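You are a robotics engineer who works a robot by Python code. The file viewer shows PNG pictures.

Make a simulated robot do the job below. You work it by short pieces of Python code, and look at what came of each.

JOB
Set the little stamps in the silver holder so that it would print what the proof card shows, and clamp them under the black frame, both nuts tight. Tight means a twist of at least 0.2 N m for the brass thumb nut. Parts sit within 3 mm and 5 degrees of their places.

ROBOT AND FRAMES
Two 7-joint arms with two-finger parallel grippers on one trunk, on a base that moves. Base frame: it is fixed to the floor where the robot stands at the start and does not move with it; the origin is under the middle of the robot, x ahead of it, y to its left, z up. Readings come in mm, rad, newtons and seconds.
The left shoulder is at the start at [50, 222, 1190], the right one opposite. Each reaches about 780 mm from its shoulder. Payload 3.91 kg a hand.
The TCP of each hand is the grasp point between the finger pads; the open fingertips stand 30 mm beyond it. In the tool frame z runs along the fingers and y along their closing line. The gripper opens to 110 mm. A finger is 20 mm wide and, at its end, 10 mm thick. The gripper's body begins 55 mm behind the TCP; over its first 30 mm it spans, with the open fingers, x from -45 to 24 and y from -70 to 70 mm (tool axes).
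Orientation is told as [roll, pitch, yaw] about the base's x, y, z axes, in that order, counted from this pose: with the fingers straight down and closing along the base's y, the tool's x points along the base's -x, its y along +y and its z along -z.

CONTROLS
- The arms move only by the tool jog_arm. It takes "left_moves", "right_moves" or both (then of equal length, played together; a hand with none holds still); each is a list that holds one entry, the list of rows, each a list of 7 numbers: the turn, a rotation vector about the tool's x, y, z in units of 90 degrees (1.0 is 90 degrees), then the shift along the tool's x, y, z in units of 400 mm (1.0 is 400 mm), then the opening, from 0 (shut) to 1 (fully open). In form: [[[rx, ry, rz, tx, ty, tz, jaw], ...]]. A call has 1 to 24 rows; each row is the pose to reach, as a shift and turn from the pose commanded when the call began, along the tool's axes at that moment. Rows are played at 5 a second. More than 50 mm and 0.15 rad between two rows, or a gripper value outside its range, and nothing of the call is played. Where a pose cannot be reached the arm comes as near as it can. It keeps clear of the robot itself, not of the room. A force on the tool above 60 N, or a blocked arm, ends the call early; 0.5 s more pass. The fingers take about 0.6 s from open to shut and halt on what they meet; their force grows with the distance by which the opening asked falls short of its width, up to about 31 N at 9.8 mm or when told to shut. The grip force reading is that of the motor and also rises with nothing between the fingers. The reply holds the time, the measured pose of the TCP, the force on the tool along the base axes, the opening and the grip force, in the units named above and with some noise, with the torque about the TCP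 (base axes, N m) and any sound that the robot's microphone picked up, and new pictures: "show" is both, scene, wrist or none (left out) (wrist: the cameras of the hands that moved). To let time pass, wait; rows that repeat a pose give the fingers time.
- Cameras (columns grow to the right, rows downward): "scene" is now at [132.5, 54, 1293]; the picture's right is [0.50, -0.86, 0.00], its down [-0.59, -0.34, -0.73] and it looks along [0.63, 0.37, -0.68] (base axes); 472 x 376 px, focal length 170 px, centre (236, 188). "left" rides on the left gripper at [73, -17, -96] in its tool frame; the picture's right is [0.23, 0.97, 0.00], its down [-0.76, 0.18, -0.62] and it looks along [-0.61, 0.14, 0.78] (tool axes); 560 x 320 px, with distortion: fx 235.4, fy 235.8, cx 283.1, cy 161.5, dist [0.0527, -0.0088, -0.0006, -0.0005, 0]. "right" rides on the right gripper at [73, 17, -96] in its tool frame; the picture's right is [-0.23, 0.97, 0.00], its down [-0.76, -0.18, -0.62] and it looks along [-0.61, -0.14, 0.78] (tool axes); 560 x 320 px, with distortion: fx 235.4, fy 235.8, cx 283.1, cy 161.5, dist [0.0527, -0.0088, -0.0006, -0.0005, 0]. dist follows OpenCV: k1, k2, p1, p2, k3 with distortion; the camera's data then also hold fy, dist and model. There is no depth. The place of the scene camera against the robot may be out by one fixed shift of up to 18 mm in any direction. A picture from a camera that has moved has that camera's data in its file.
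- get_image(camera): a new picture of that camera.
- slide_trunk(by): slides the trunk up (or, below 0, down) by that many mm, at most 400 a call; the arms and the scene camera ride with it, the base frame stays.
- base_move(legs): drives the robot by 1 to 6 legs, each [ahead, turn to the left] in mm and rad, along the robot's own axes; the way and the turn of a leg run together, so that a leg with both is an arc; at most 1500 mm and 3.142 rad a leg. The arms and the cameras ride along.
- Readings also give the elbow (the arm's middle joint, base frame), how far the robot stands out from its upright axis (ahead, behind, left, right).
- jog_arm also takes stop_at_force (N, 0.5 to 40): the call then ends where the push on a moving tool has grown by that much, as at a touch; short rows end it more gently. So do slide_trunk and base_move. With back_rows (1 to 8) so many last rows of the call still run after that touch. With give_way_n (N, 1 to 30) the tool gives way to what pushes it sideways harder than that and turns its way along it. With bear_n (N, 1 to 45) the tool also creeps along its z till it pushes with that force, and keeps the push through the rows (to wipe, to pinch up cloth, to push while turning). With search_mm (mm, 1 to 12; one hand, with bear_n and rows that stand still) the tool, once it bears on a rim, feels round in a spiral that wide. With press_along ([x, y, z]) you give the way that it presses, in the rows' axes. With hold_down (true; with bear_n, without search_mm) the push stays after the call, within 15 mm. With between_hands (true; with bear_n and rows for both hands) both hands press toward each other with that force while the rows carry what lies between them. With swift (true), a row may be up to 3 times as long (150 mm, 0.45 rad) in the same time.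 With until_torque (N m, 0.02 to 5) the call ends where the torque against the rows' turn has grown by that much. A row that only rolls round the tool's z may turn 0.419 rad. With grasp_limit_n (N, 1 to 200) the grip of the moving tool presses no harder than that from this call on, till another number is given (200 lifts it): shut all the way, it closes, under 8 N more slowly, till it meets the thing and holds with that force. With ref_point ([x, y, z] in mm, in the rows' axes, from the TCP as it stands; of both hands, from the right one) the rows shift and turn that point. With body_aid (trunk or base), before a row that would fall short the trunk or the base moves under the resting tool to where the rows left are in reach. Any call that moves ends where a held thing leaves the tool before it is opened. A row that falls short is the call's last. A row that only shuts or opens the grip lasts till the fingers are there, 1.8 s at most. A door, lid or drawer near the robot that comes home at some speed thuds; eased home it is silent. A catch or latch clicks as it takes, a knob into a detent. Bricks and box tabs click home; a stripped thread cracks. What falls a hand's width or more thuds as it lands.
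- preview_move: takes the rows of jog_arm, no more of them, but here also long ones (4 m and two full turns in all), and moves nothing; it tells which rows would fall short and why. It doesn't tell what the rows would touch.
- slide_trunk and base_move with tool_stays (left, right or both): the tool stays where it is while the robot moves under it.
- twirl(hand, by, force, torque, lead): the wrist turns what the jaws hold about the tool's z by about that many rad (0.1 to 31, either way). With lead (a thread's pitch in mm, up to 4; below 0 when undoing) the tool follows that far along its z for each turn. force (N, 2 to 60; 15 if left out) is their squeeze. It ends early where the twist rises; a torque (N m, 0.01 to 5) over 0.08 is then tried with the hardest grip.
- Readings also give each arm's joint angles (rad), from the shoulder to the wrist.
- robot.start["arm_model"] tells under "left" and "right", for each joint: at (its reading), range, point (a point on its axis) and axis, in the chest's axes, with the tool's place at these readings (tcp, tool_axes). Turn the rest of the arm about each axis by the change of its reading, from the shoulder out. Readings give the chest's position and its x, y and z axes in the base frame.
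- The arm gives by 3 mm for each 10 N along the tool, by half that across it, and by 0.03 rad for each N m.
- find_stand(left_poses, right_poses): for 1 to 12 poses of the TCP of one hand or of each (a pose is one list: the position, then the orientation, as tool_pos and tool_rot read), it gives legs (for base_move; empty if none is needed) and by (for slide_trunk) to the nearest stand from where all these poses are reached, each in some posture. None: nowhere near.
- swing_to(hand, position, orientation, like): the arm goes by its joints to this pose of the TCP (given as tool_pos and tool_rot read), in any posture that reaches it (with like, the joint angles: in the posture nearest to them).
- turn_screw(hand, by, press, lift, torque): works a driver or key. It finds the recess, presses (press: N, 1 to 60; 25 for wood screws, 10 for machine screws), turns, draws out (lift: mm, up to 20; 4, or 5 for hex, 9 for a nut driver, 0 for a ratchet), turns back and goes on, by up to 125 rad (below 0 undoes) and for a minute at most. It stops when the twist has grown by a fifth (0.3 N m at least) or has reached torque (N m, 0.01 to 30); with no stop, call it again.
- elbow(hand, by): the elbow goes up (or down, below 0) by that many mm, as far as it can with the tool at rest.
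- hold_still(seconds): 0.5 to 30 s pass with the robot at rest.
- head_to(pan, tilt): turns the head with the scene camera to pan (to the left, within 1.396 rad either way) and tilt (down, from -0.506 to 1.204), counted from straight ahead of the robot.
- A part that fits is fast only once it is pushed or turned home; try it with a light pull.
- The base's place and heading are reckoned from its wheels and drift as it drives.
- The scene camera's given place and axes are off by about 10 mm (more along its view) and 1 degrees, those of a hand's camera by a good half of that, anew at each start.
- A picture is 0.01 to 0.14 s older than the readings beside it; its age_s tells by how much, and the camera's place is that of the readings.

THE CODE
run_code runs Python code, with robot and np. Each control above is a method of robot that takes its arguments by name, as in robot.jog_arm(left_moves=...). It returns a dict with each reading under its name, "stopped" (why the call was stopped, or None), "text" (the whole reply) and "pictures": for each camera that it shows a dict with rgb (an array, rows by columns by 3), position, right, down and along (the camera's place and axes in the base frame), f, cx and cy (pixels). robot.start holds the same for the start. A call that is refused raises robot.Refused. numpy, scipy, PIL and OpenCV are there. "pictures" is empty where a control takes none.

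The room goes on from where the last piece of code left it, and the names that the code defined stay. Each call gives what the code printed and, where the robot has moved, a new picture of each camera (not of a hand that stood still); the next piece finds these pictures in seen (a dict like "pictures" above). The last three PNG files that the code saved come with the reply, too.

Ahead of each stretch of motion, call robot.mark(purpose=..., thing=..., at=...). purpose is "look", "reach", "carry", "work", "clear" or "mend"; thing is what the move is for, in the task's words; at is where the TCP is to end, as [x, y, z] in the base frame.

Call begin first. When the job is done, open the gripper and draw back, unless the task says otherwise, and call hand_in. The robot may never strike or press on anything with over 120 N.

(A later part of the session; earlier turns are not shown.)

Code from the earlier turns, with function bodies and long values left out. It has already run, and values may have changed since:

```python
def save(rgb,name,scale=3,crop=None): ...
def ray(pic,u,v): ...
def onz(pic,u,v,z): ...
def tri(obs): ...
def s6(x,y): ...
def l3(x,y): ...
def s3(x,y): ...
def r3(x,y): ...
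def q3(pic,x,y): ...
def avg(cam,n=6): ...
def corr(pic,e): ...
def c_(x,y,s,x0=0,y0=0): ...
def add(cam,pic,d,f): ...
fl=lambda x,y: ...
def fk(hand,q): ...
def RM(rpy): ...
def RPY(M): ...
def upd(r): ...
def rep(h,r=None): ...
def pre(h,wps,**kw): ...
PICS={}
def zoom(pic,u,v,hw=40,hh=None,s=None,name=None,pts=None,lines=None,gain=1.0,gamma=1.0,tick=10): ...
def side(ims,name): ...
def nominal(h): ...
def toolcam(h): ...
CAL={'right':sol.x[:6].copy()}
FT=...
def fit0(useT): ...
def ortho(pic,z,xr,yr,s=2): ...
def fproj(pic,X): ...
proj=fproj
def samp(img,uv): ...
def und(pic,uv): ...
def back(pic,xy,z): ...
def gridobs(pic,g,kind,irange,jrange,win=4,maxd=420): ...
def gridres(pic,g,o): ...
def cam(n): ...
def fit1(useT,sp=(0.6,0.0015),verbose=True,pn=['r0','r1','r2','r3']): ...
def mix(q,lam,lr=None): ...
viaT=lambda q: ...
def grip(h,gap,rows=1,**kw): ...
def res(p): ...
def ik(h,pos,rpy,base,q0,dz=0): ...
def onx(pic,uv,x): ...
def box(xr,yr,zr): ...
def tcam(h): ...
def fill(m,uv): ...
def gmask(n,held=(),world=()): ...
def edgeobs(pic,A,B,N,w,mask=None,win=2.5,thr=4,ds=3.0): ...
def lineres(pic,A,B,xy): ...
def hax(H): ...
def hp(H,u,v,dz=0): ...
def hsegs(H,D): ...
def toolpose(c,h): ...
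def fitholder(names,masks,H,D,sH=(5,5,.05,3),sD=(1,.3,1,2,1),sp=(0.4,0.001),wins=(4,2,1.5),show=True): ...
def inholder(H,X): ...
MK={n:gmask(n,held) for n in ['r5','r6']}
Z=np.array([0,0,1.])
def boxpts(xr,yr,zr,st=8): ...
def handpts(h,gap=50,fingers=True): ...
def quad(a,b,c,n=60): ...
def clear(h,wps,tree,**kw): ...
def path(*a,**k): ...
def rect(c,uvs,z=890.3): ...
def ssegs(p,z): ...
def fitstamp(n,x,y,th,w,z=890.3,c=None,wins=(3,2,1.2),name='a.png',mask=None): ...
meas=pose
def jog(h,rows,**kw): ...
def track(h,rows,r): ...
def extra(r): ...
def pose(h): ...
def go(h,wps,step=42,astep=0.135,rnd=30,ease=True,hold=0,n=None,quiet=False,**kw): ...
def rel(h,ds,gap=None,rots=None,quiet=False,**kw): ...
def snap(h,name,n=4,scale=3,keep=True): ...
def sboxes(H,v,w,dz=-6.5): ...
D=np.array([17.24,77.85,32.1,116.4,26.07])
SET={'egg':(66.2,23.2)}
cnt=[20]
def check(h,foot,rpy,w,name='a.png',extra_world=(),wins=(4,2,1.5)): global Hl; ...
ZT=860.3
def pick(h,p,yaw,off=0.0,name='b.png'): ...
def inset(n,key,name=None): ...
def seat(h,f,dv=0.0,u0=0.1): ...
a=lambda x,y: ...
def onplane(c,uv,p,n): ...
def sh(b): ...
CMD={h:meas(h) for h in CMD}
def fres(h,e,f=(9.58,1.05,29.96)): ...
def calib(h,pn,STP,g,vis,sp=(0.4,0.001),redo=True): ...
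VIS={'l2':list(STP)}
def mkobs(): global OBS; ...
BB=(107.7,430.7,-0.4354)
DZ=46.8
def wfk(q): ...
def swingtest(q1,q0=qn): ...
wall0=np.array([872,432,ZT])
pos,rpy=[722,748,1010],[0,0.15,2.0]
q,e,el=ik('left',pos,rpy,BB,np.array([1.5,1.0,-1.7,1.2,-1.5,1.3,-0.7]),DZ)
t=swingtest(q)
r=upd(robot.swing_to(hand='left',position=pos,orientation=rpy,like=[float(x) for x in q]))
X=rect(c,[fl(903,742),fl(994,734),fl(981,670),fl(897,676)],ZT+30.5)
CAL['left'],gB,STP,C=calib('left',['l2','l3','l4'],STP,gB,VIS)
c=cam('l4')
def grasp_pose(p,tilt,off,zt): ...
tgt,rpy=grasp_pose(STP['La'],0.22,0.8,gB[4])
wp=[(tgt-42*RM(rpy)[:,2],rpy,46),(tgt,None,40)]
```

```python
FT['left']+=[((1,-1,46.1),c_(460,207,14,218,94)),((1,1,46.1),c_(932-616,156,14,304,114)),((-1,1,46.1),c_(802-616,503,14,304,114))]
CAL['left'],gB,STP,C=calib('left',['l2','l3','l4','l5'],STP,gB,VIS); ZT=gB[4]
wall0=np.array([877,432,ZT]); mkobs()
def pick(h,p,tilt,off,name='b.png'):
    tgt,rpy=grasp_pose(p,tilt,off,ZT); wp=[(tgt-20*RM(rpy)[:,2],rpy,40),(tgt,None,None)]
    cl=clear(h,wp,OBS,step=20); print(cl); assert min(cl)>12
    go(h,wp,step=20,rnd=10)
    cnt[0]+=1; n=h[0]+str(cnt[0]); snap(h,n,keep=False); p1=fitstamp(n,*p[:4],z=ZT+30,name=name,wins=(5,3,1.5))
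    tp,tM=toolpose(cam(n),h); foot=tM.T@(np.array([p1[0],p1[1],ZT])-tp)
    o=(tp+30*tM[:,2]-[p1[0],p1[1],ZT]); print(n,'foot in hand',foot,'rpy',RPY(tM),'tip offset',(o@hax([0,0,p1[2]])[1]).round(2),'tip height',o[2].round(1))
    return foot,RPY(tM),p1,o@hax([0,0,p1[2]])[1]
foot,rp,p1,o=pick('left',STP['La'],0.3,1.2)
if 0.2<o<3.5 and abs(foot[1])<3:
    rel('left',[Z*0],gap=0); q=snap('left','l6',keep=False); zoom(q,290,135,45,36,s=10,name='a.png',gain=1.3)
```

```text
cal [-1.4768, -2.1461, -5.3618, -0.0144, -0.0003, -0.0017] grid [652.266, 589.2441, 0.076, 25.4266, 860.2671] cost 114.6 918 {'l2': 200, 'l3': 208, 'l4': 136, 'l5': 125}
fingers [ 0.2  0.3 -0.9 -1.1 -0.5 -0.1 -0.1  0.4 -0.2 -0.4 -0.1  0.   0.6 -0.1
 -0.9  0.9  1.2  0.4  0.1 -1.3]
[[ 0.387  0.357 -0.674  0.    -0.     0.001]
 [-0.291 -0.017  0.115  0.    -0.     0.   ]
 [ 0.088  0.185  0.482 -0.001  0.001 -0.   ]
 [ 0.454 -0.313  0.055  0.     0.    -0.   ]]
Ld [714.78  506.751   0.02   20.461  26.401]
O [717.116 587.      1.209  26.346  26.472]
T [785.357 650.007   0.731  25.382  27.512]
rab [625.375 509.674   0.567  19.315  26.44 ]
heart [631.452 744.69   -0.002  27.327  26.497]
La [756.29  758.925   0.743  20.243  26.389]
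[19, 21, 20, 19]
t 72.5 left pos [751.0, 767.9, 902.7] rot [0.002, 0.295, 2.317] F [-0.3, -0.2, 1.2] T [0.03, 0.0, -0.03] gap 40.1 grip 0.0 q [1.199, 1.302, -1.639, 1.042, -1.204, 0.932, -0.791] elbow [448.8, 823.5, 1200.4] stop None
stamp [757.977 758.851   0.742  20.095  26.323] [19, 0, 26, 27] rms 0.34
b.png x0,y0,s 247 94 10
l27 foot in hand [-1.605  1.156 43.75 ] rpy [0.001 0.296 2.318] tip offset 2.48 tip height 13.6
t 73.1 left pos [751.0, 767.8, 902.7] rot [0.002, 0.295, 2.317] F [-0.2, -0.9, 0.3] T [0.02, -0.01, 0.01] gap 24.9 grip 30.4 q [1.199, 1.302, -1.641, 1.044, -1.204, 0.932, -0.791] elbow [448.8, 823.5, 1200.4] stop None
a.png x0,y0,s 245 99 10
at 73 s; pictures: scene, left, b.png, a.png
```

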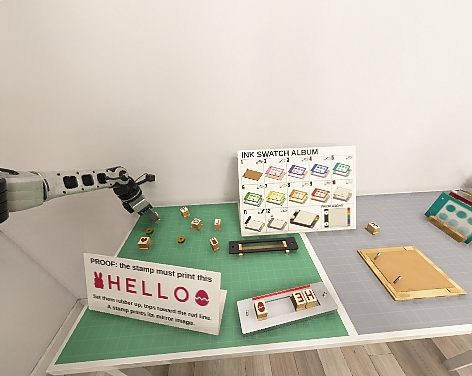

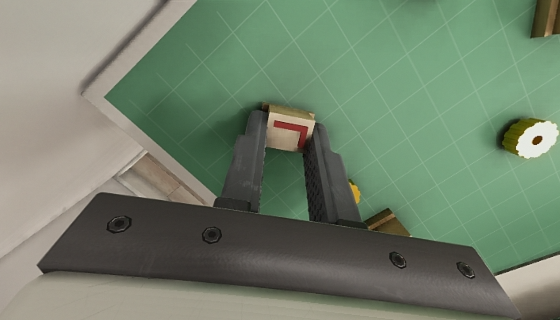

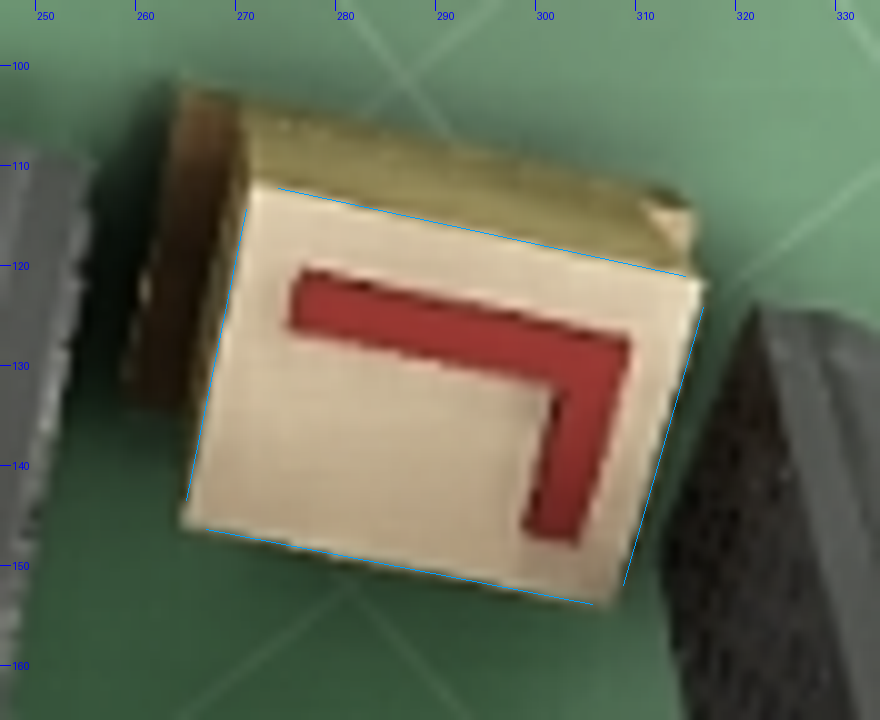

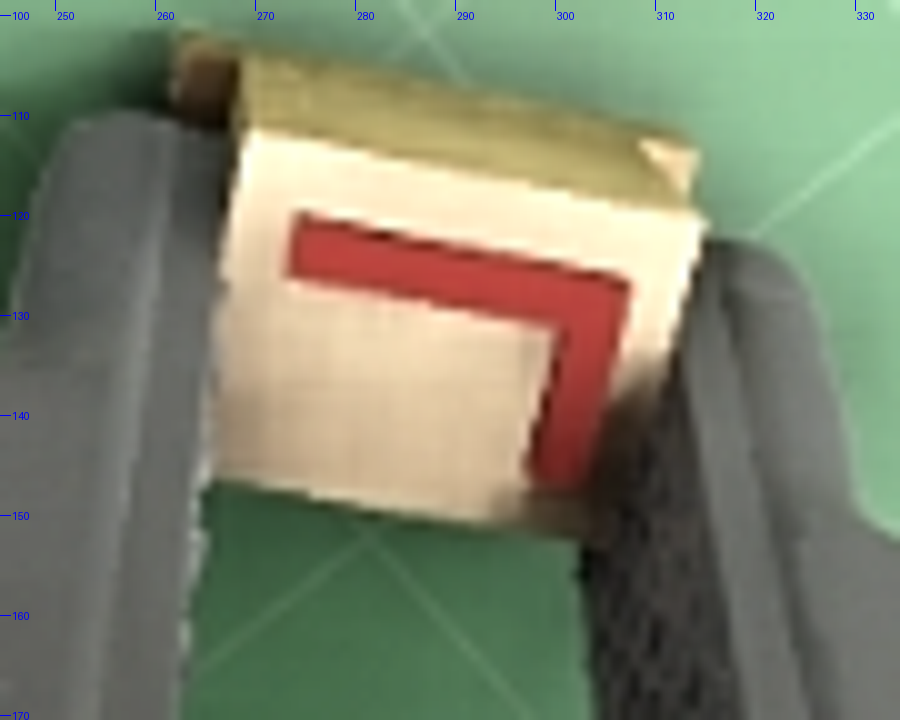

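```python
YO=-0.12; foot[1]=YO
H=np.array([441,313.5,0.19,883.0])
MK['l2']=gmask('l2',world=[b for v,w in SET.values() for b in sboxes(H,v,w+3)])
H,_,C=fitholder(['l2'],MK,H,D,sH=(8,8,.05,0.3),sD=(.05,.05,.05,.05,.05),wins=(5,3,2,1.5)); U,V=hax(H)
zoom(PICS['l2'],100,50,80,50,name='b.png',lines=[proj(C['l2'],np.linspace(A,B,20)) for A,B,_,_ in hsegs(H,D)])
rpyL=[0,rp[1],H[2]+np.pi/2]; tgt=hp(H,0,-4.0,33)-RM(rpyL)@foot
wp=[([735,770,965],None,None),([640,590,990],None,None),([565,400,985],rpyL,None),(tgt+[22,5,10],None,None),(tgt,None,None)]
cl=clear('left',wp,OBS); t=robot.preview_move(left_moves=[path('left',wp)])['text']; print(tgt,cl,t)
assert min(cl)>15 and 'every row' in t
robot.mark(purpose="carry",thing="L stamp",at=[float(x) for x in (tgt-Z*39.5).round()])
go('left',wp)
f,dr=check('left',foot,rpyL,20,wins=(7,4,2,1.5))
```

```text
H [444.7097, 316.281, 0.2103, 883.1352] D [ 17.243  77.847  32.016 116.44   26.039]
[('l2', 0, 17, -0.08), ('l2', 1, 6, -0.04), ('l2', 3, 1, -0.48), ('l2', 4, 35, 0.05), ('l2', 5, 5, 0.01), ('l2', 6, 3, 0.06), ('l2', 7, 15, -0.07), ('l2', 8, 10, 0.51), ('l2', 9, 26, -0.06)]
b.png x0,y0,s 20 0 8
[443.085 323.316 958.453] [23, 35, 55, 77, 99, 89, 78, 67, 58, 50, 43, 37, 49, 63, 73, 72] every row is in reach
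t 76.8 left pos [443.1, 324.2, 957.4] rot [-0.006, 0.302, 1.78] F [-0.1, 0.6, -0.7] T [0.01, 0.0, 0.03] gap 24.9 grip 30.9 q [1.316, 0.604, -1.674, 2.157, -2.08, 1.251, 0.696] elbow [536.1, 644.2, 1170.9] stop None
l28 foot [ 0.48 -2.48 31.5 ] turn needed [ 0.006  0.007 -0.006] holder shift [ 0.36  -1.183 -0.004 -0.313]
a.png x0,y0,s 170 0 4
at 77 s; pictures: scene, left, b.png, a.png
```

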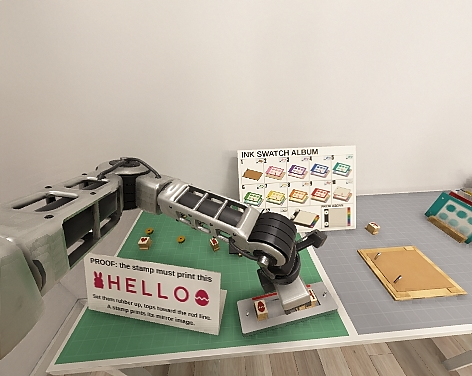

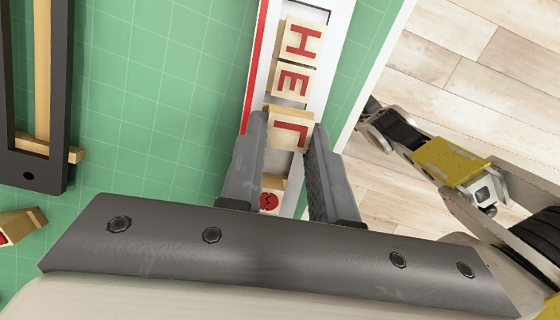

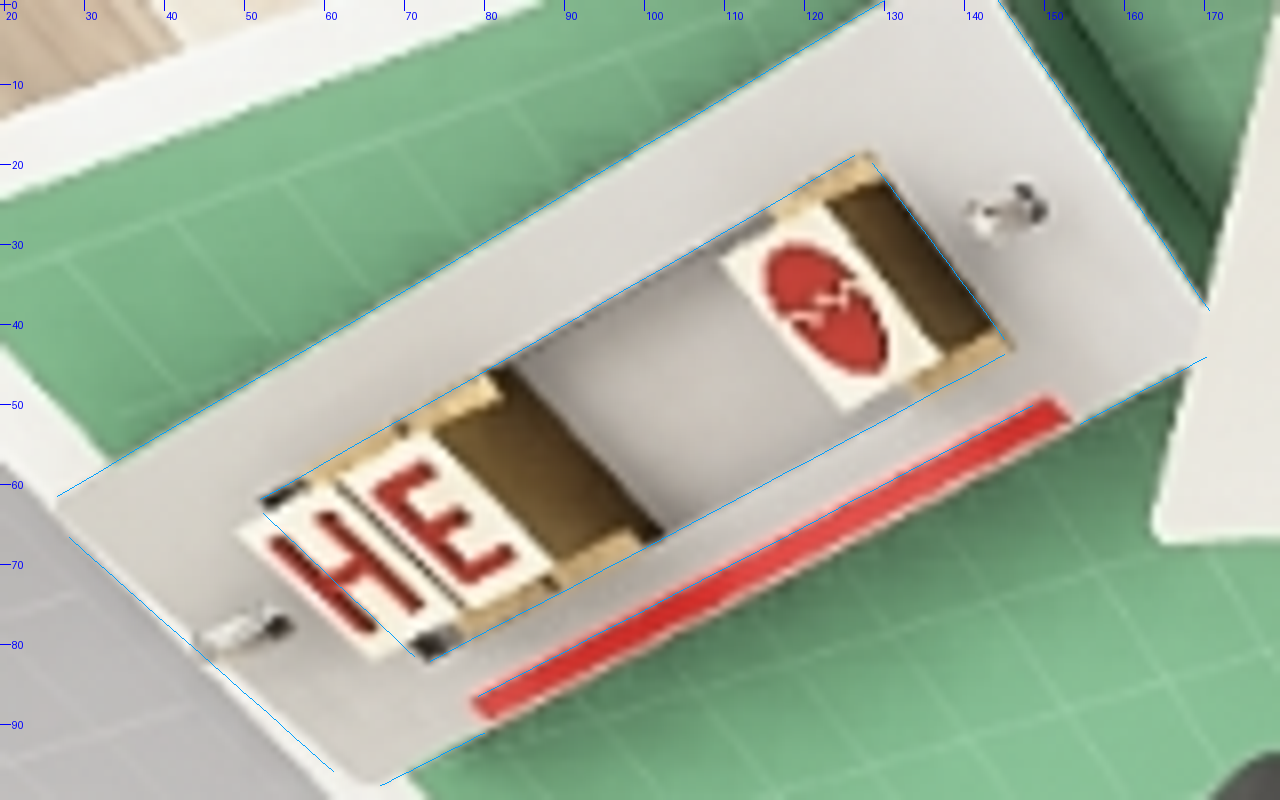

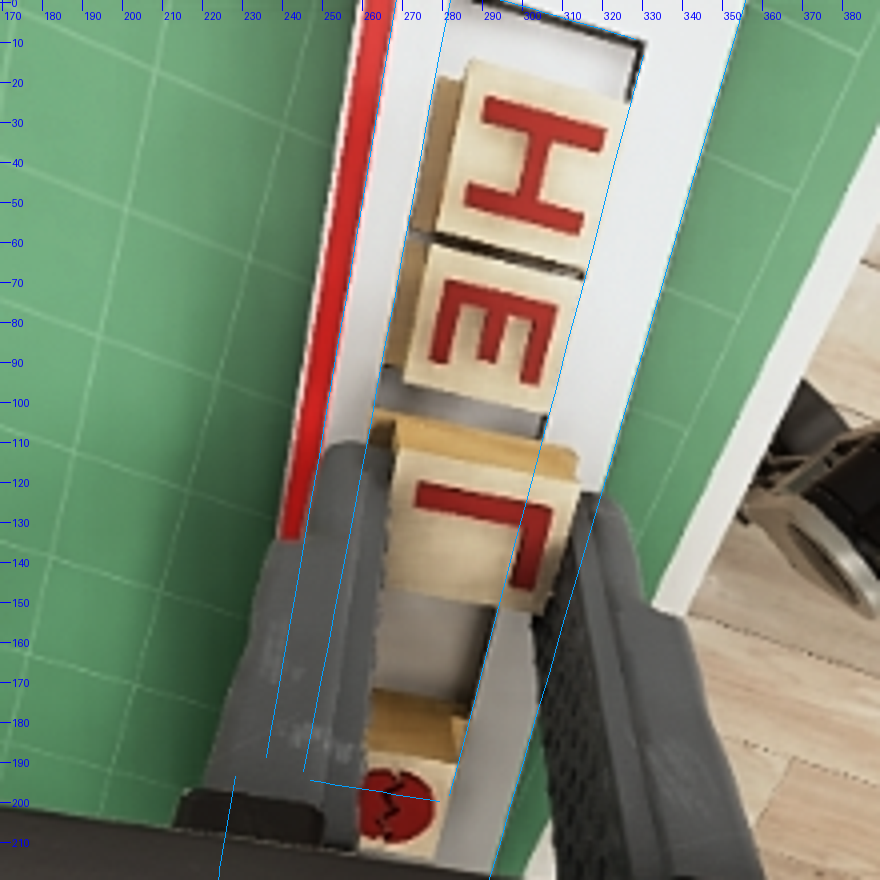

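```python
H=Hl.copy(); U,V=hax(H)
_h=hsegs
def hsegs(H,D): return [s for i,s in enumerate(_h(H,D)) if i not in(6,8)]
rE,_=inset('l28','E'); rH,_=inset('l28','H'); SET['E']=(rE[1],22); SET['H']=(rH[1],24)
def torim(h,f,dr,foot,v,u0=0.1,z=2.5):
    d=U*(u0-f[0])+V*(v-f[1])-np.cross(dr,pose(h)[1]@foot); dz=f[2]-z
    return rel(h,[d-Z*dz*k for k in(0.12,0.55,1)],rots=[dr]*3)
vL=rE[1]+11+10+1.3
torim('left',f,dr,foot,vL); f,dr=check('left',foot,rpyL,20)
if abs(f[0])<1.2:
    seat('left',f,dv=(vL-0.9)-f[1]); f,dr=check('left',foot,rpyL,20)
```

```text
stamp [450.985 288.158   0.206  22.187  26.305] [20, 0, 22, 23] rms 0.28
E in holder [  0.259 -27.58   23.3  ] angle -0.001 w 22.2
stamp [455.58  263.532   0.2    24.119  26.294] [25, 0, 23, 3] rms 0.31
H in holder [ -0.3   -52.626  23.3  ] angle -0.006 w 24.1
t 77.7 left pos [442.8, 319.3, 928.6] rot [0.004, 0.291, 1.773] F [0.9, 0.6, -0.1] T [0.0, 0.02, -0.04] gap 24.9 grip 31.5 q [1.281, 0.581, -1.726, 2.096, -2.124, 1.194, 0.677] elbow [531.2, 636.4, 1158.4] stop None
l29 foot [ 0.28 -5.65  3.15] turn needed [-0.003 -0.003  0.007] holder shift [-0.811 -0.572 -0.001 -0.029]
a.png x0,y0,s 170 0 4
t 79.4 left pos [443.0, 318.6, 918.2] rot [0.002, 0.291, 1.773] F [-0.3, -0.9, 0.6] T [-0.07, 0.04, -0.04] gap 24.9 grip 30.8 q [1.26, 0.578, -1.737, 2.08, -2.149, 1.18, 0.675] elbow [530.1, 639.7, 1152.7] stop stopped in row 6 (left hand): the force on the tool changed by as much as was asked; the commanded pose now lies on the row's line, as far along as the tool got
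l30 foot [ 0.21 -6.58 -6.66] turn needed [-0.003 -0.002  0.006] holder shift [-0.331 -0.017 -0.    -0.208]
a.png x0,y0,s 170 0 4
at 79 s; pictures: scene, left, a.png
```

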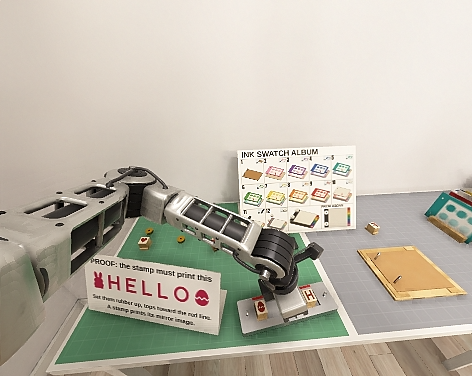

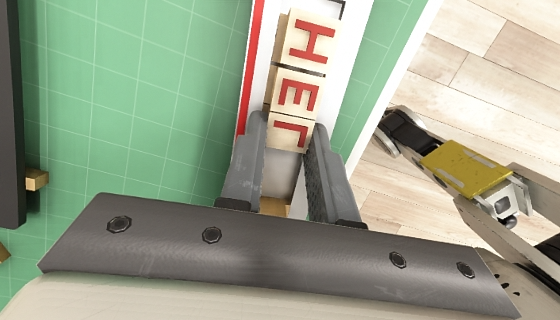

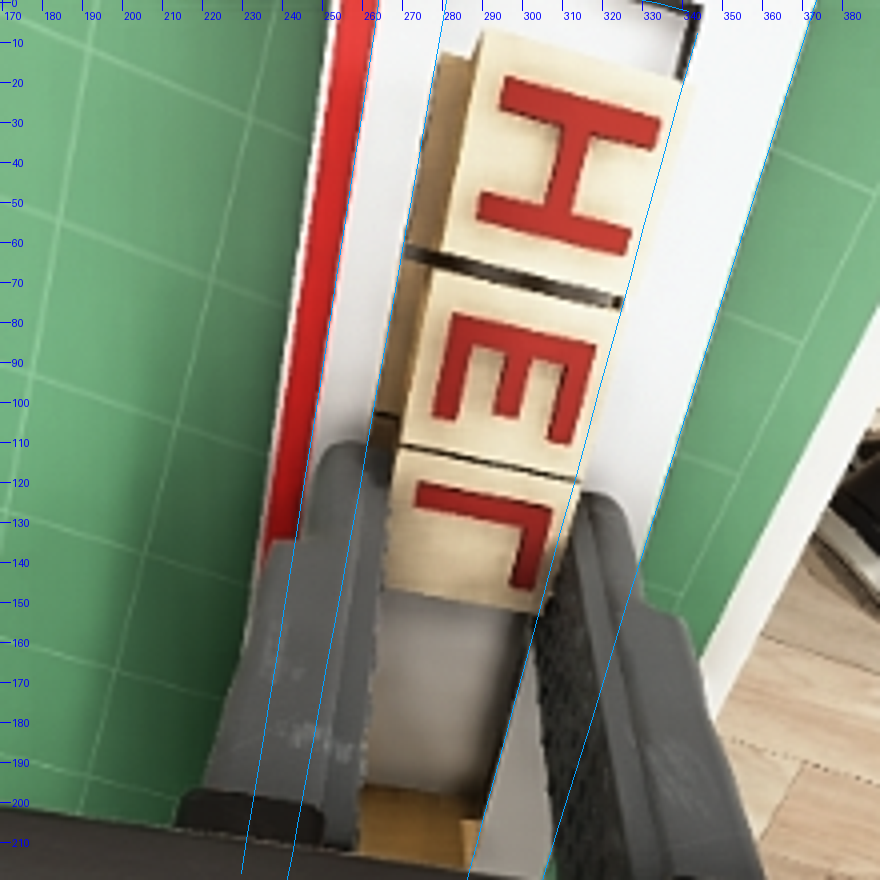

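```python
SET['L1']=(-6.3,20)
def release(h,thing,gap=38,up=40):
    p0,M0=pose(h); d=-M0[:,2]
    robot.mark(purpose="clear",thing=thing,at=[float(x) for x in (p0+d*up).round()])
    rel(h,[d*0,d*12,d*up],gap=gap)
def safe_go(h,wp,mincl=12,**kw):
    cl=clear(h,wp,OBS,**kw); t=robot.preview_move(**{h+'_moves':[path(h,wp,**kw)]})['text']; print(cl,t)
    assert min(cl)>mincl and 'every row' in t
    return go(h,wp,**kw)
release('left','L stamp')
tgt,rpy=grasp_pose(STP['Ld'],0.3,1.2,ZT)
robot.mark(purpose="reach",thing="L stamp",at=[float(x) for x in tgt.round()])
safe_go('left',[([560,385,975],None,None),([660,515,975],rpy,46),(tgt-42*RM(rpy)[:,2],None,None)])
snap('left','l7',keep=False); p=fitstamp('l7',*STP['Ld'][:4],z=ZT+30,wins=(5,3,1.5),name=None)
foot,rp,p1,o=pick('left',p,0.3,1.2)
if 0.2<o<3.5 and abs(foot[1])<3:
    rel('left',[Z*0],gap=0); q=snap('left','l8',keep=False); zoom(q,290,135,45,36,s=10,name='a.png')
```

```text
t 80.7 left pos [441.9, 331.4, 958.6] rot [0.001, 0.293, 1.776] F [0.9, -0.2, -1.0] T [-0.03, 0.0, 0.02] gap 37.6 grip 0.0 q [1.325, 0.628, -1.682, 2.176, -2.065, 1.244, 0.682] elbow [532.9, 650.7, 1172.2] stop None
[62, 55, 48, 41, 57, 66, 67, 75, 53, 44] every row is in reach
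t 83.2 left pos [714.0, 530.3, 943.9] rot [0.003, 0.297, 1.596] F [-0.6, -0.2, 0.0] T [-0.02, -0.02, 0.01] gap 45.7 grip 0.0 q [1.326, 1.042, -1.581, 1.363, -1.414, 1.126, -0.859] elbow [499.2, 766.6, 1194.9] stop None
stamp [715.463 506.12    0.015  20.123  26.259] [17, 16, 21, 22] rms 0.26
[40, 33, 27, 25]
t 84.5 left pos [714.9, 517.1, 902.6] rot [0.003, 0.3, 1.585] F [-0.4, -0.5, 0.5] T [0.0, 0.0, -0.02] gap 39.8 grip 0.2 q [1.251, 0.967, -1.59, 1.283, -1.424, 1.051, -0.887] elbow [505.9, 750.2, 1175.3] stop None
stamp [714.395 506.647   0.013  20.12   26.141] [19, 10, 25, 27] rms 0.3
b.png x0,y0,s 245 94 10
l31 foot in hand [-1.911  0.216 44.021] rpy [0.002 0.299 1.586] tip offset 2.31 tip height 14.0
t 85.0 left pos [714.8, 517.3, 902.4] rot [0.003, 0.3, 1.585] F [0.6, 0.1, 0.1] T [-0.02, 0.0, 0.0] gap 24.6 grip 31.5 q [1.251, 0.967, -1.592, 1.283, -1.424, 1.051, -0.887] elbow [505.1, 750.4, 1178.6] stop None
a.png x0,y0,s 245 99 10
at 85 s; pictures: scene, left, b.png, a.png
```

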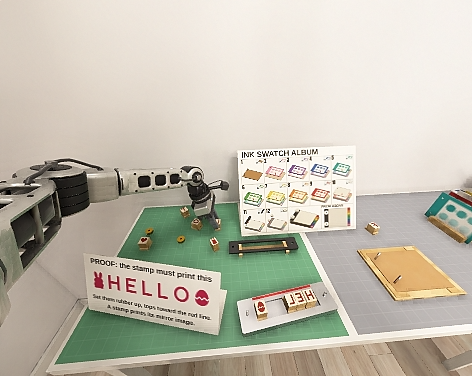

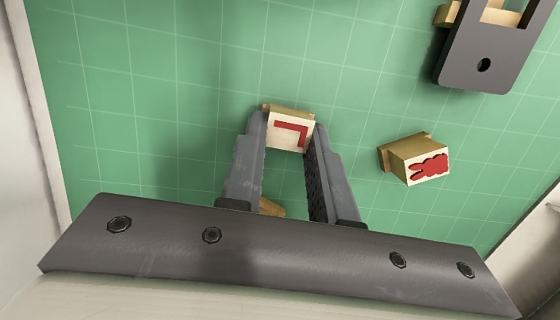

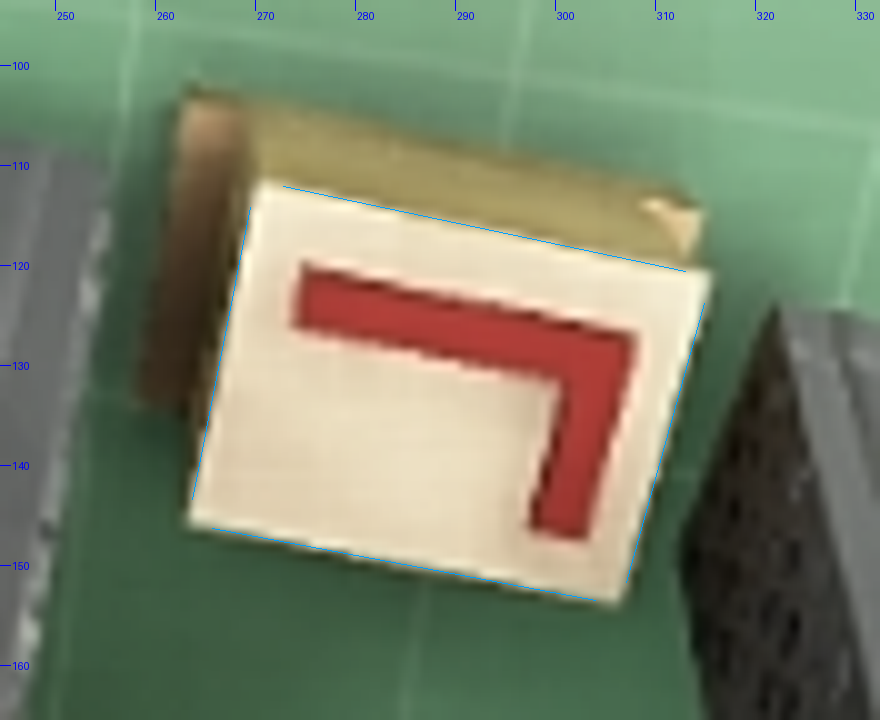

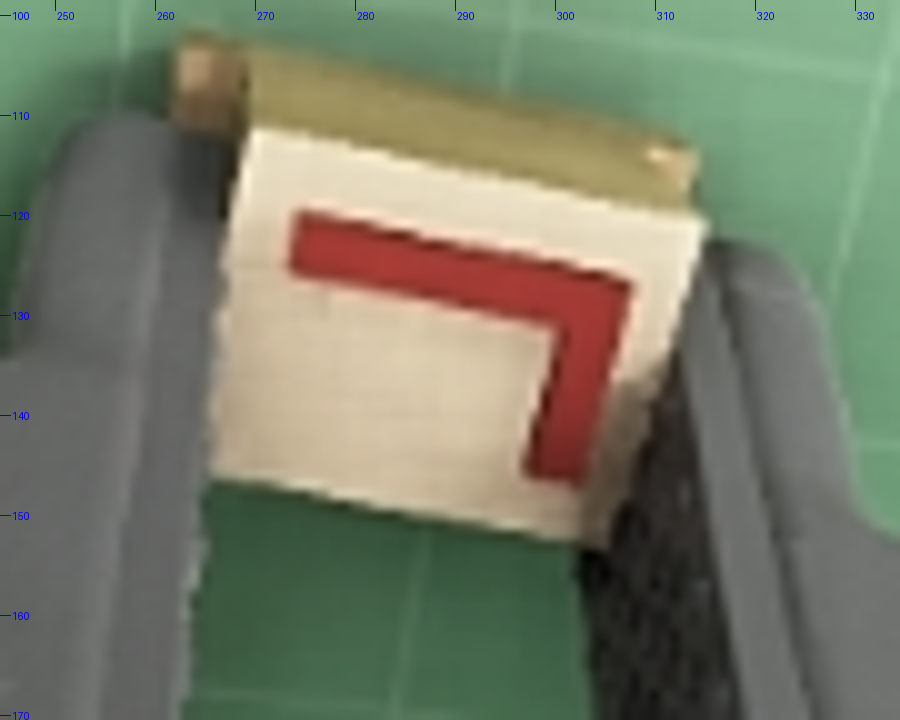

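```python
foot[1]=YO; rpyL=[0,rp[1],H[2]+np.pi/2]; tgt=hp(H,0,18.0,5.5)-RM(rpyL)@foot
robot.mark(purpose="carry",thing="L stamp",at=[float(x) for x in (tgt-Z*12-V*4).round()])
safe_go('left',[([705,525,955],None,None),([630,470,975],None,None),([560,385,978],rpyL,None),(tgt+[5,0,42],None,None),(tgt,None,None)],rnd=22)
f,dr=check('left',foot,rpyL,20); n='l%d'%cnt[0]
r1_,_=inset(n,'L1'); vL=r1_[1]+20.5
def seat(h,f,dv=0.0,u0=0.1):
    d=U*(u0-f[0])+V*dv; z=f[2]+6.7; z1=max(f[2]-1.5,0.3)
    first=[d-Z*z1*0.4,d-Z*z1] if np.linalg.norm(d)>1 else [d-Z*z1]
    return rel(h,first+[d-Z*x for x in (z-6,z-3,z-1,z+.5,z+1.5,z+2.5,z+3.5)],stop_at_force=4)
if abs(f[0])<2.5 and 2<f[2]<9 and -7<vL-f[1]<0:
    seat('left',f,dv=vL-f[1]); f,dr=check('left',foot,rpyL,20)
```

```text
[33, 50, 65, 69, 78, 56, 43, 47, 52, 56, 50, 44] every row is in reach
t 87.8 left pos [438.0, 344.4, 931.3] rot [0.002, 0.299, 1.778] F [0.1, -0.5, -0.3] T [0.01, 0.05, 0.0] gap 24.6 grip 31.5 q [1.278, 0.661, -1.737, 2.187, -2.154, 1.194, 0.695] elbow [530.7, 665.9, 1162.5] stop None
l32 foot [ 0.18 18.41  5.57] turn needed [-0.    -0.001 -0.001] holder shift [-1.303 -0.062 -0.001  0.401]
a.png x0,y0,s 170 0 4
stamp [445.204 309.011   0.211  20.087  26.304] [21, 0, 25, 27] rms 0.31
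L1 in holder [ 0.179 -6.191 23.3  ] angle 0.006 w 20.1
t 90.0 left pos [438.6, 339.3, 919.2] rot [0.002, 0.299, 1.778] F [-0.4, 0.4, 0.5] T [-0.02, 0.0, 0.02] gap 24.6 grip 31.1 q [1.251, 0.642, -1.747, 2.152, -2.18, 1.178, 0.689] elbow [527.1, 658.8, 1150.8] stop stopped in row 9 (left hand): the force on the tool changed by as much as was asked; the commanded pose now lies on the row's line, as far along as the tool got
l33 foot [ 0.29 13.82 -6.81] turn needed [-0.    -0.002 -0.001] holder shift [-1.256 -0.061 -0.     0.638]
a.png x0,y0,s 170 0 4
at 90 s; pictures: scene, left, a.png
```

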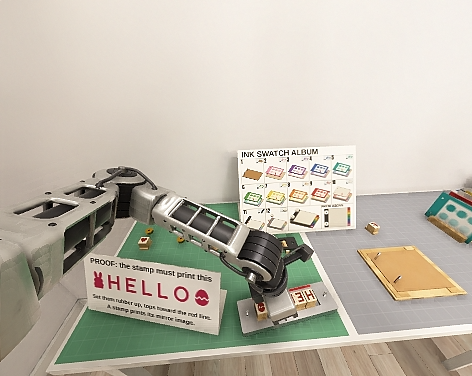

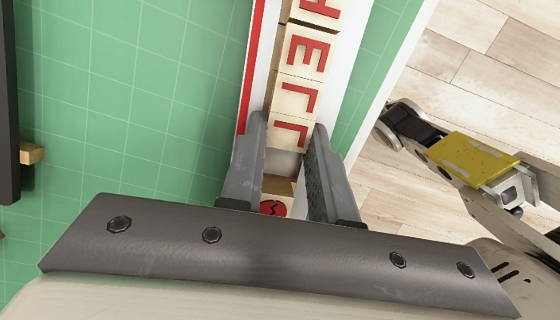

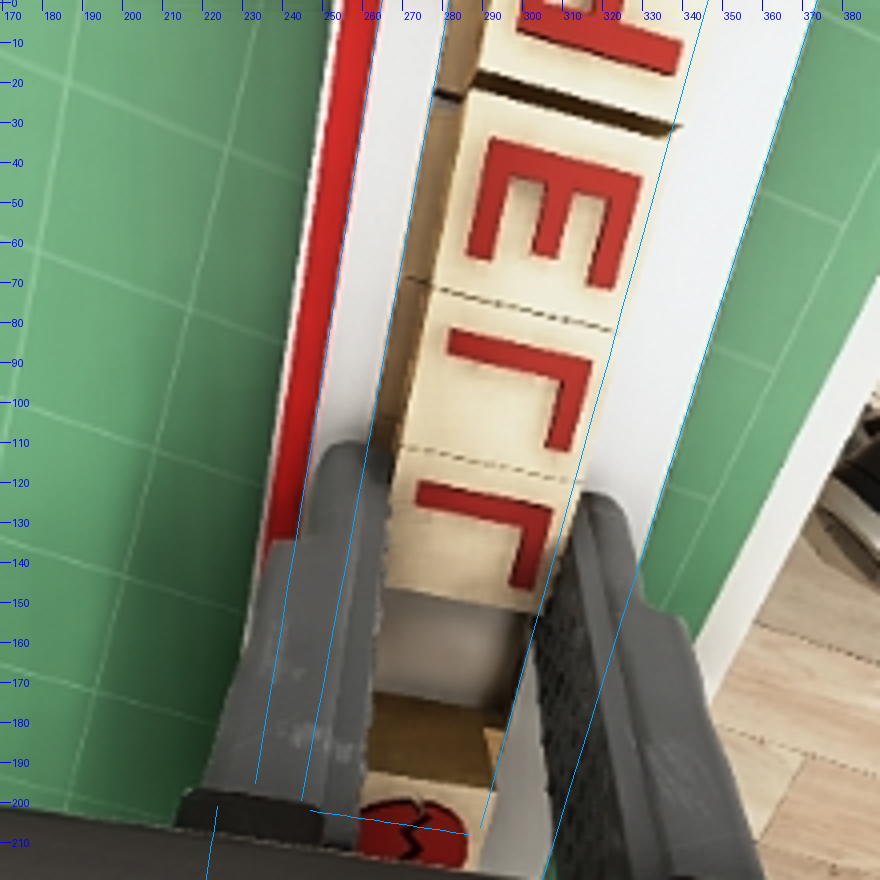

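```python
SET['L2']=(13.9,20); H[0]-=0.6
release('left','L stamp')
tgt,rpy=grasp_pose(STP['O'],0,0,ZT)
robot.mark(purpose="reach",thing="O stamp",at=[float(x) for x in tgt.round()])
safe_go('left',[([565,390,978],[0,0.2,1.95],None),([680,560,978],rpy,46),(tgt+42*Z,None,None)])
snap('left','l9',keep=False); p=fitstamp('l9',*STP['O'][:4],z=ZT+30,wins=(5,3,1.5),name=None)
foot,rp,p1,o=pick('left',p,0,0)
if abs(o)<2.5 and abs(foot[1])<3:
    rel('left',[Z*0],gap=0); q=snap('left','l10',keep=False); zoom(q,290,135,45,36,s=10,name='a.png')
```

```text
t 91.7 left pos [437.4, 350.7, 957.0] rot [0.002, 0.299, 1.778] F [-0.3, -0.9, 0.3] T [0.02, 0.01, 0.02] gap 38.0 grip 0.1 q [1.318, 0.698, -1.691, 2.246, -2.089, 1.241, 0.689] elbow [529.2, 673.4, 1170.7] stop None
[45, 47, 52, 56, 60, 71, 69, 62, 65, 71, 44, 31] every row is in reach
t 94.6 left pos [715.8, 588.4, 947.6] rot [0.002, 0.001, 2.782] F [0.0, -0.4, 0.3] T [0.04, 0.01, -0.03] gap 44.8 grip 0.0 q [1.37, 1.044, -1.614, 1.354, -1.621, 1.335, 0.396] elbow [498.7, 766.2, 1204.9] stop None
stamp [716.608 587.248   1.21   26.304  26.395] [20, 19, 20, 22] rms 0.53
[31, 31, 31, 31]
t 95.8 left pos [717.1, 587.9, 904.8] rot [0.002, 0.001, 2.782] F [-0.1, -1.4, 0.7] T [0.02, 0.01, 0.04] gap 39.7 grip 0.0 q [1.288, 1.002, -1.628, 1.288, -1.637, 1.243, 0.379] elbow [497.9, 756.7, 1187.0] stop None
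stamp [717.314 587.83    1.208  26.373  24.657] [22, 4, 17, 25] rms 0.77
b.png x0,y0,s 242 104 10
l34 foot in hand [-0.138  0.395 44.724] rpy [0.002 0.001 2.783] tip offset -0.11 tip height 14.7
t 96.3 left pos [717.1, 587.9, 904.6] rot [0.002, 0.001, 2.782] F [0.3, 0.2, 0.6] T [0.03, -0.01, 0.02] gap 25.1 grip 31.2 q [1.288, 1.002, -1.628, 1.288, -1.637, 1.243, 0.379] elbow [497.9, 756.7, 1187.0] stop None
a.png x0,y0,s 245 99 10
at 96 s; pictures: scene, left, b.png, a.png
```

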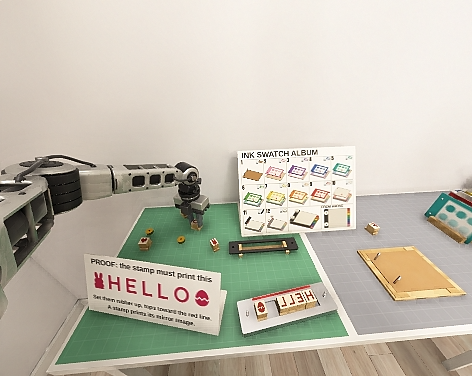

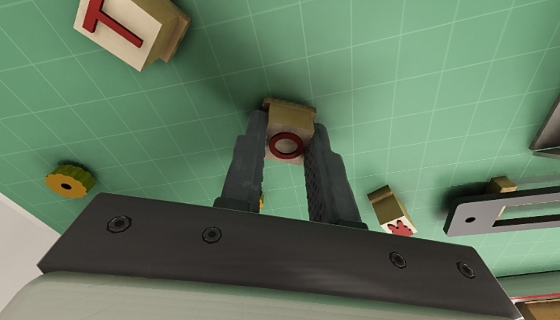

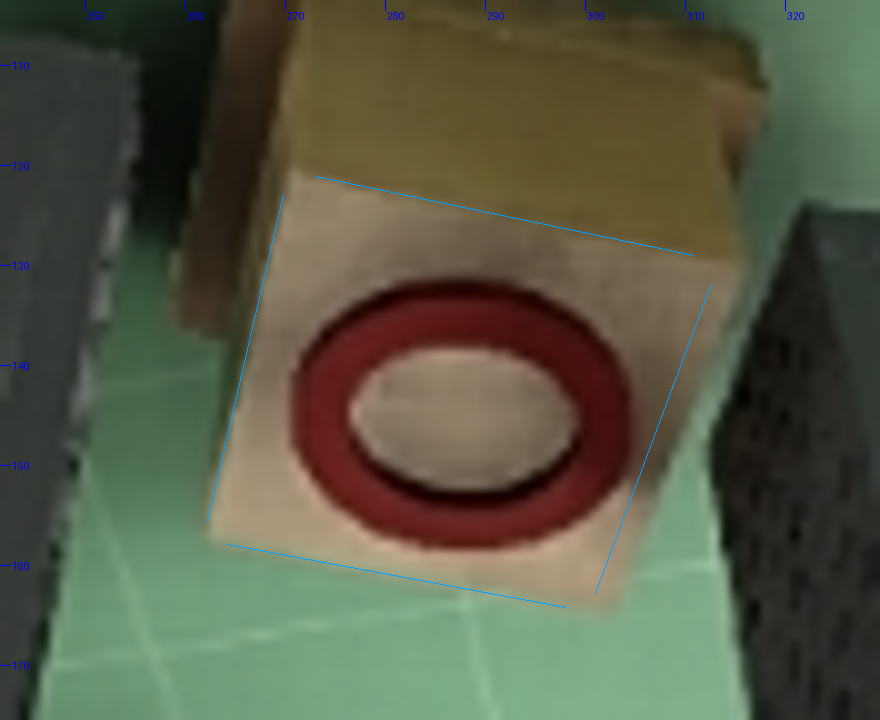

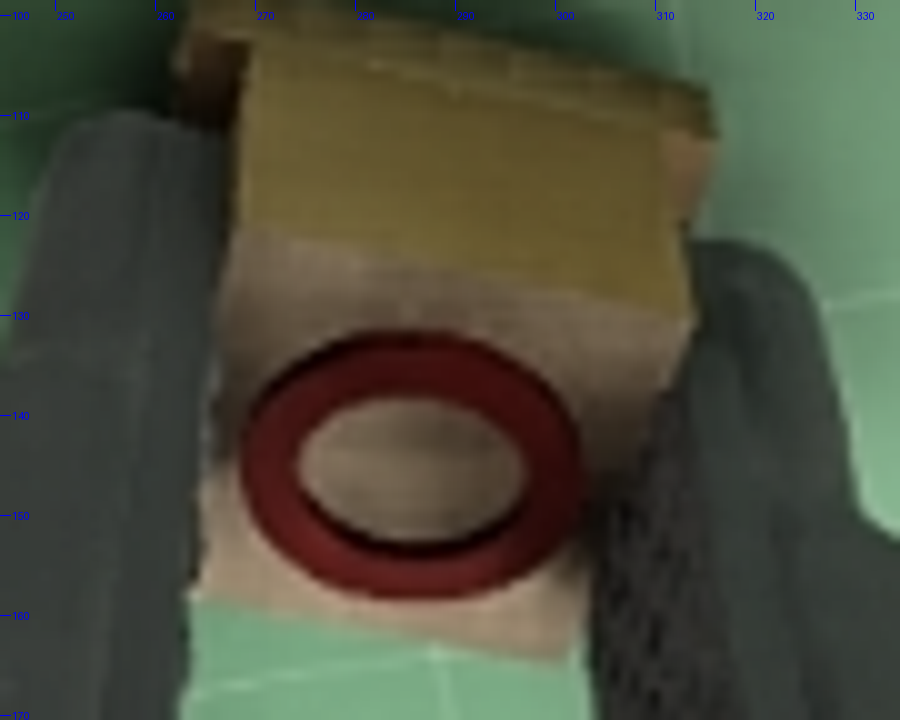

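```python
foot[1]=YO; rpyL=[0,rp[1],H[2]+np.pi/2]; tgt=hp(H,0,39.3,31)-RM(rpyL)@foot
robot.mark(purpose="carry",thing="O stamp",at=[float(x) for x in (tgt-Z*37.5).round()])
safe_go('left',[([712,583,960],None,None),([630,480,980],[0,0,2.2],None),([555,385,980],rpyL,None),(tgt+[22,3,12],None,None),(tgt,None,None)],rnd=25)
f,dr=check('left',foot,rpyL,26); n='l%d'%cnt[0]
r2_,_=inset(n,'L2',name='b.png'); print('gap to L',f[1]-13-r2_[1]-10)
```

```text
[33, 41, 62, 46, 47, 54, 79, 64, 60, 63, 64, 64, 62] every row is in reach
t 99.4 left pos [436.9, 352.3, 957.0] rot [-0.004, 0.0, 1.78] F [0.5, 0.3, -0.1] T [0.03, -0.03, 0.0] gap 25.1 grip 31.6 q [1.393, 0.52, -1.705, 2.073, -1.819, 1.454, 0.651] elbow [536.2, 615.2, 1185.7] stop None
l35 foot [ 0.7  39.03 29.11] turn needed [-0.002  0.003 -0.001] holder shift [ 0.232 -0.751  0.001  0.738]
a.png x0,y0,s 170 0 4
stamp [442.136 328.478   0.205  19.788  26.318] [18, 17, 23, 25] rms 0.41
b.png x0,y0,s 251 41 10
L2 in holder [ 0.4   14.356 23.3  ] angle -0.002 w 19.8
gap to L 1.675717443025114
at 99 s; pictures: scene, left, a.png, b.png
```

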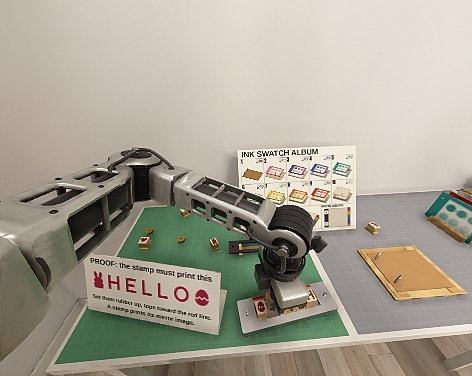

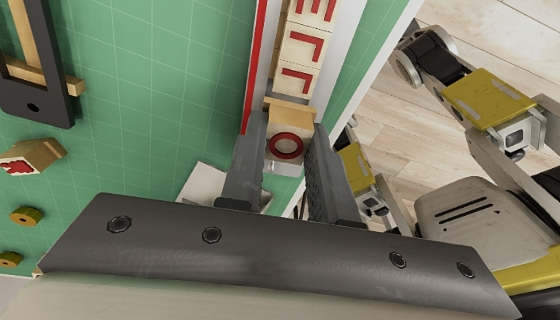

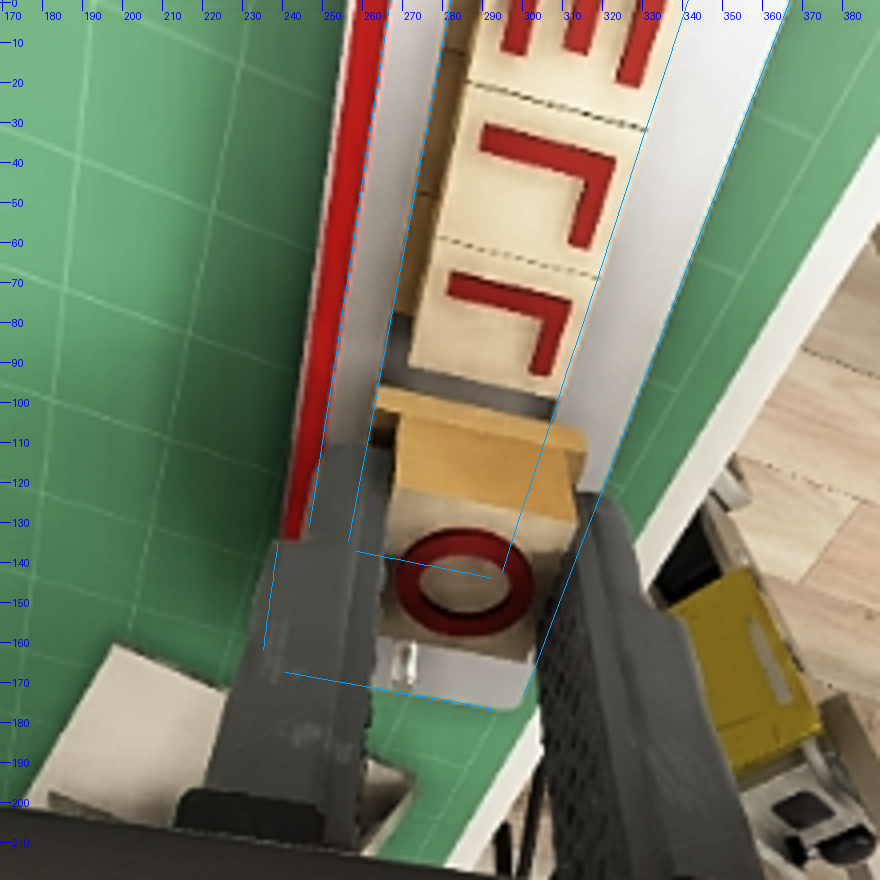

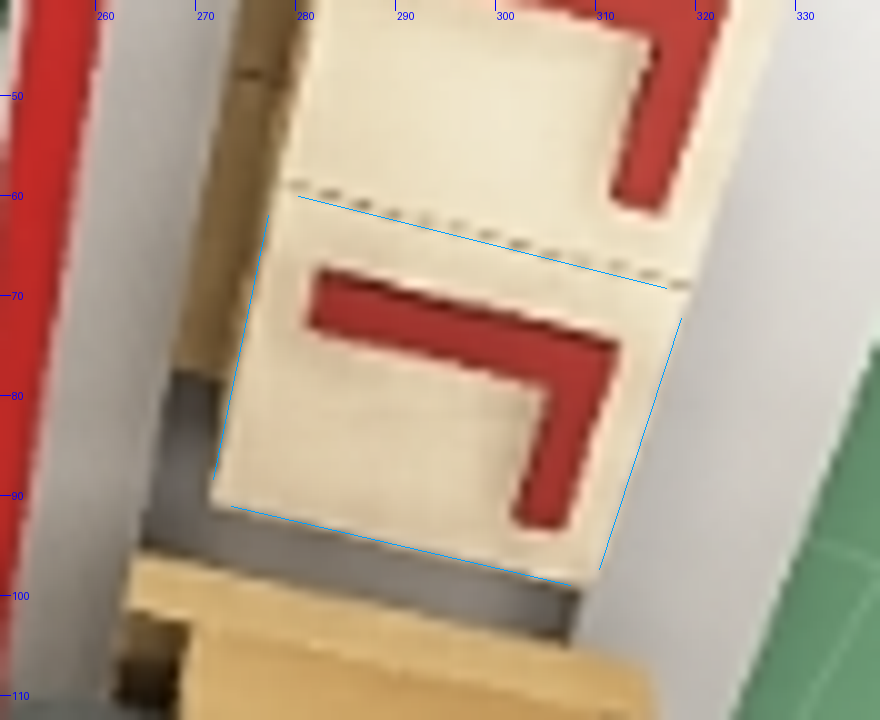

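```python
d=U*(0.15-f[0])+V*0.45; dz=f[2]-2.5
r=rel('left',[d-Z*x for x in (2,8,14,20,dz)],stop_at_force=4)
f,dr=check('left',foot,rpyL,26)
if not r['stopped'] and abs(f[0])<1.2:
    seat('left',f,u0=0.15); f,dr=check('left',foot,rpyL,26)
```

```text
t 100.9 left pos [435.5, 354.2, 928.9] rot [-0.004, -0.001, 1.78] F [-0.1, -0.2, -0.3] T [0.0, -0.01, 0.01] gap 25.1 grip 30.9 q [1.34, 0.515, -1.745, 2.042, -1.885, 1.414, 0.644] elbow [535.5, 617.5, 1172.1] stop None
l36 foot [ 0.22 40.41  1.57] turn needed [-0.003  0.003 -0.002] holder shift [-0.999  0.13   0.001  0.545]
a.png x0,y0,s 170 0 4
t 103.2 left pos [434.8, 353.2, 921.4] rot [-0.004, -0.001, 1.78] F [-0.8, 0.4, 1.2] T [-0.01, 0.06, 0.0] gap 25.1 grip 30.7 q [1.323, 0.511, -1.756, 2.028, -1.908, 1.4, 0.641] elbow [534.8, 617.6, 1167.2] stop stopped in row 8 (left hand): the force on the tool changed by as much as was asked; the commanded pose now lies on the row's line, as far along as the tool got
l37 foot [ 0.36 39.95 -7.81] turn needed [-0.003  0.003 -0.001] holder shift [-0.992 -0.529  0.001  0.857]
a.png x0,y0,s 170 0 4
at 103 s; pictures: scene, left, a.png
```

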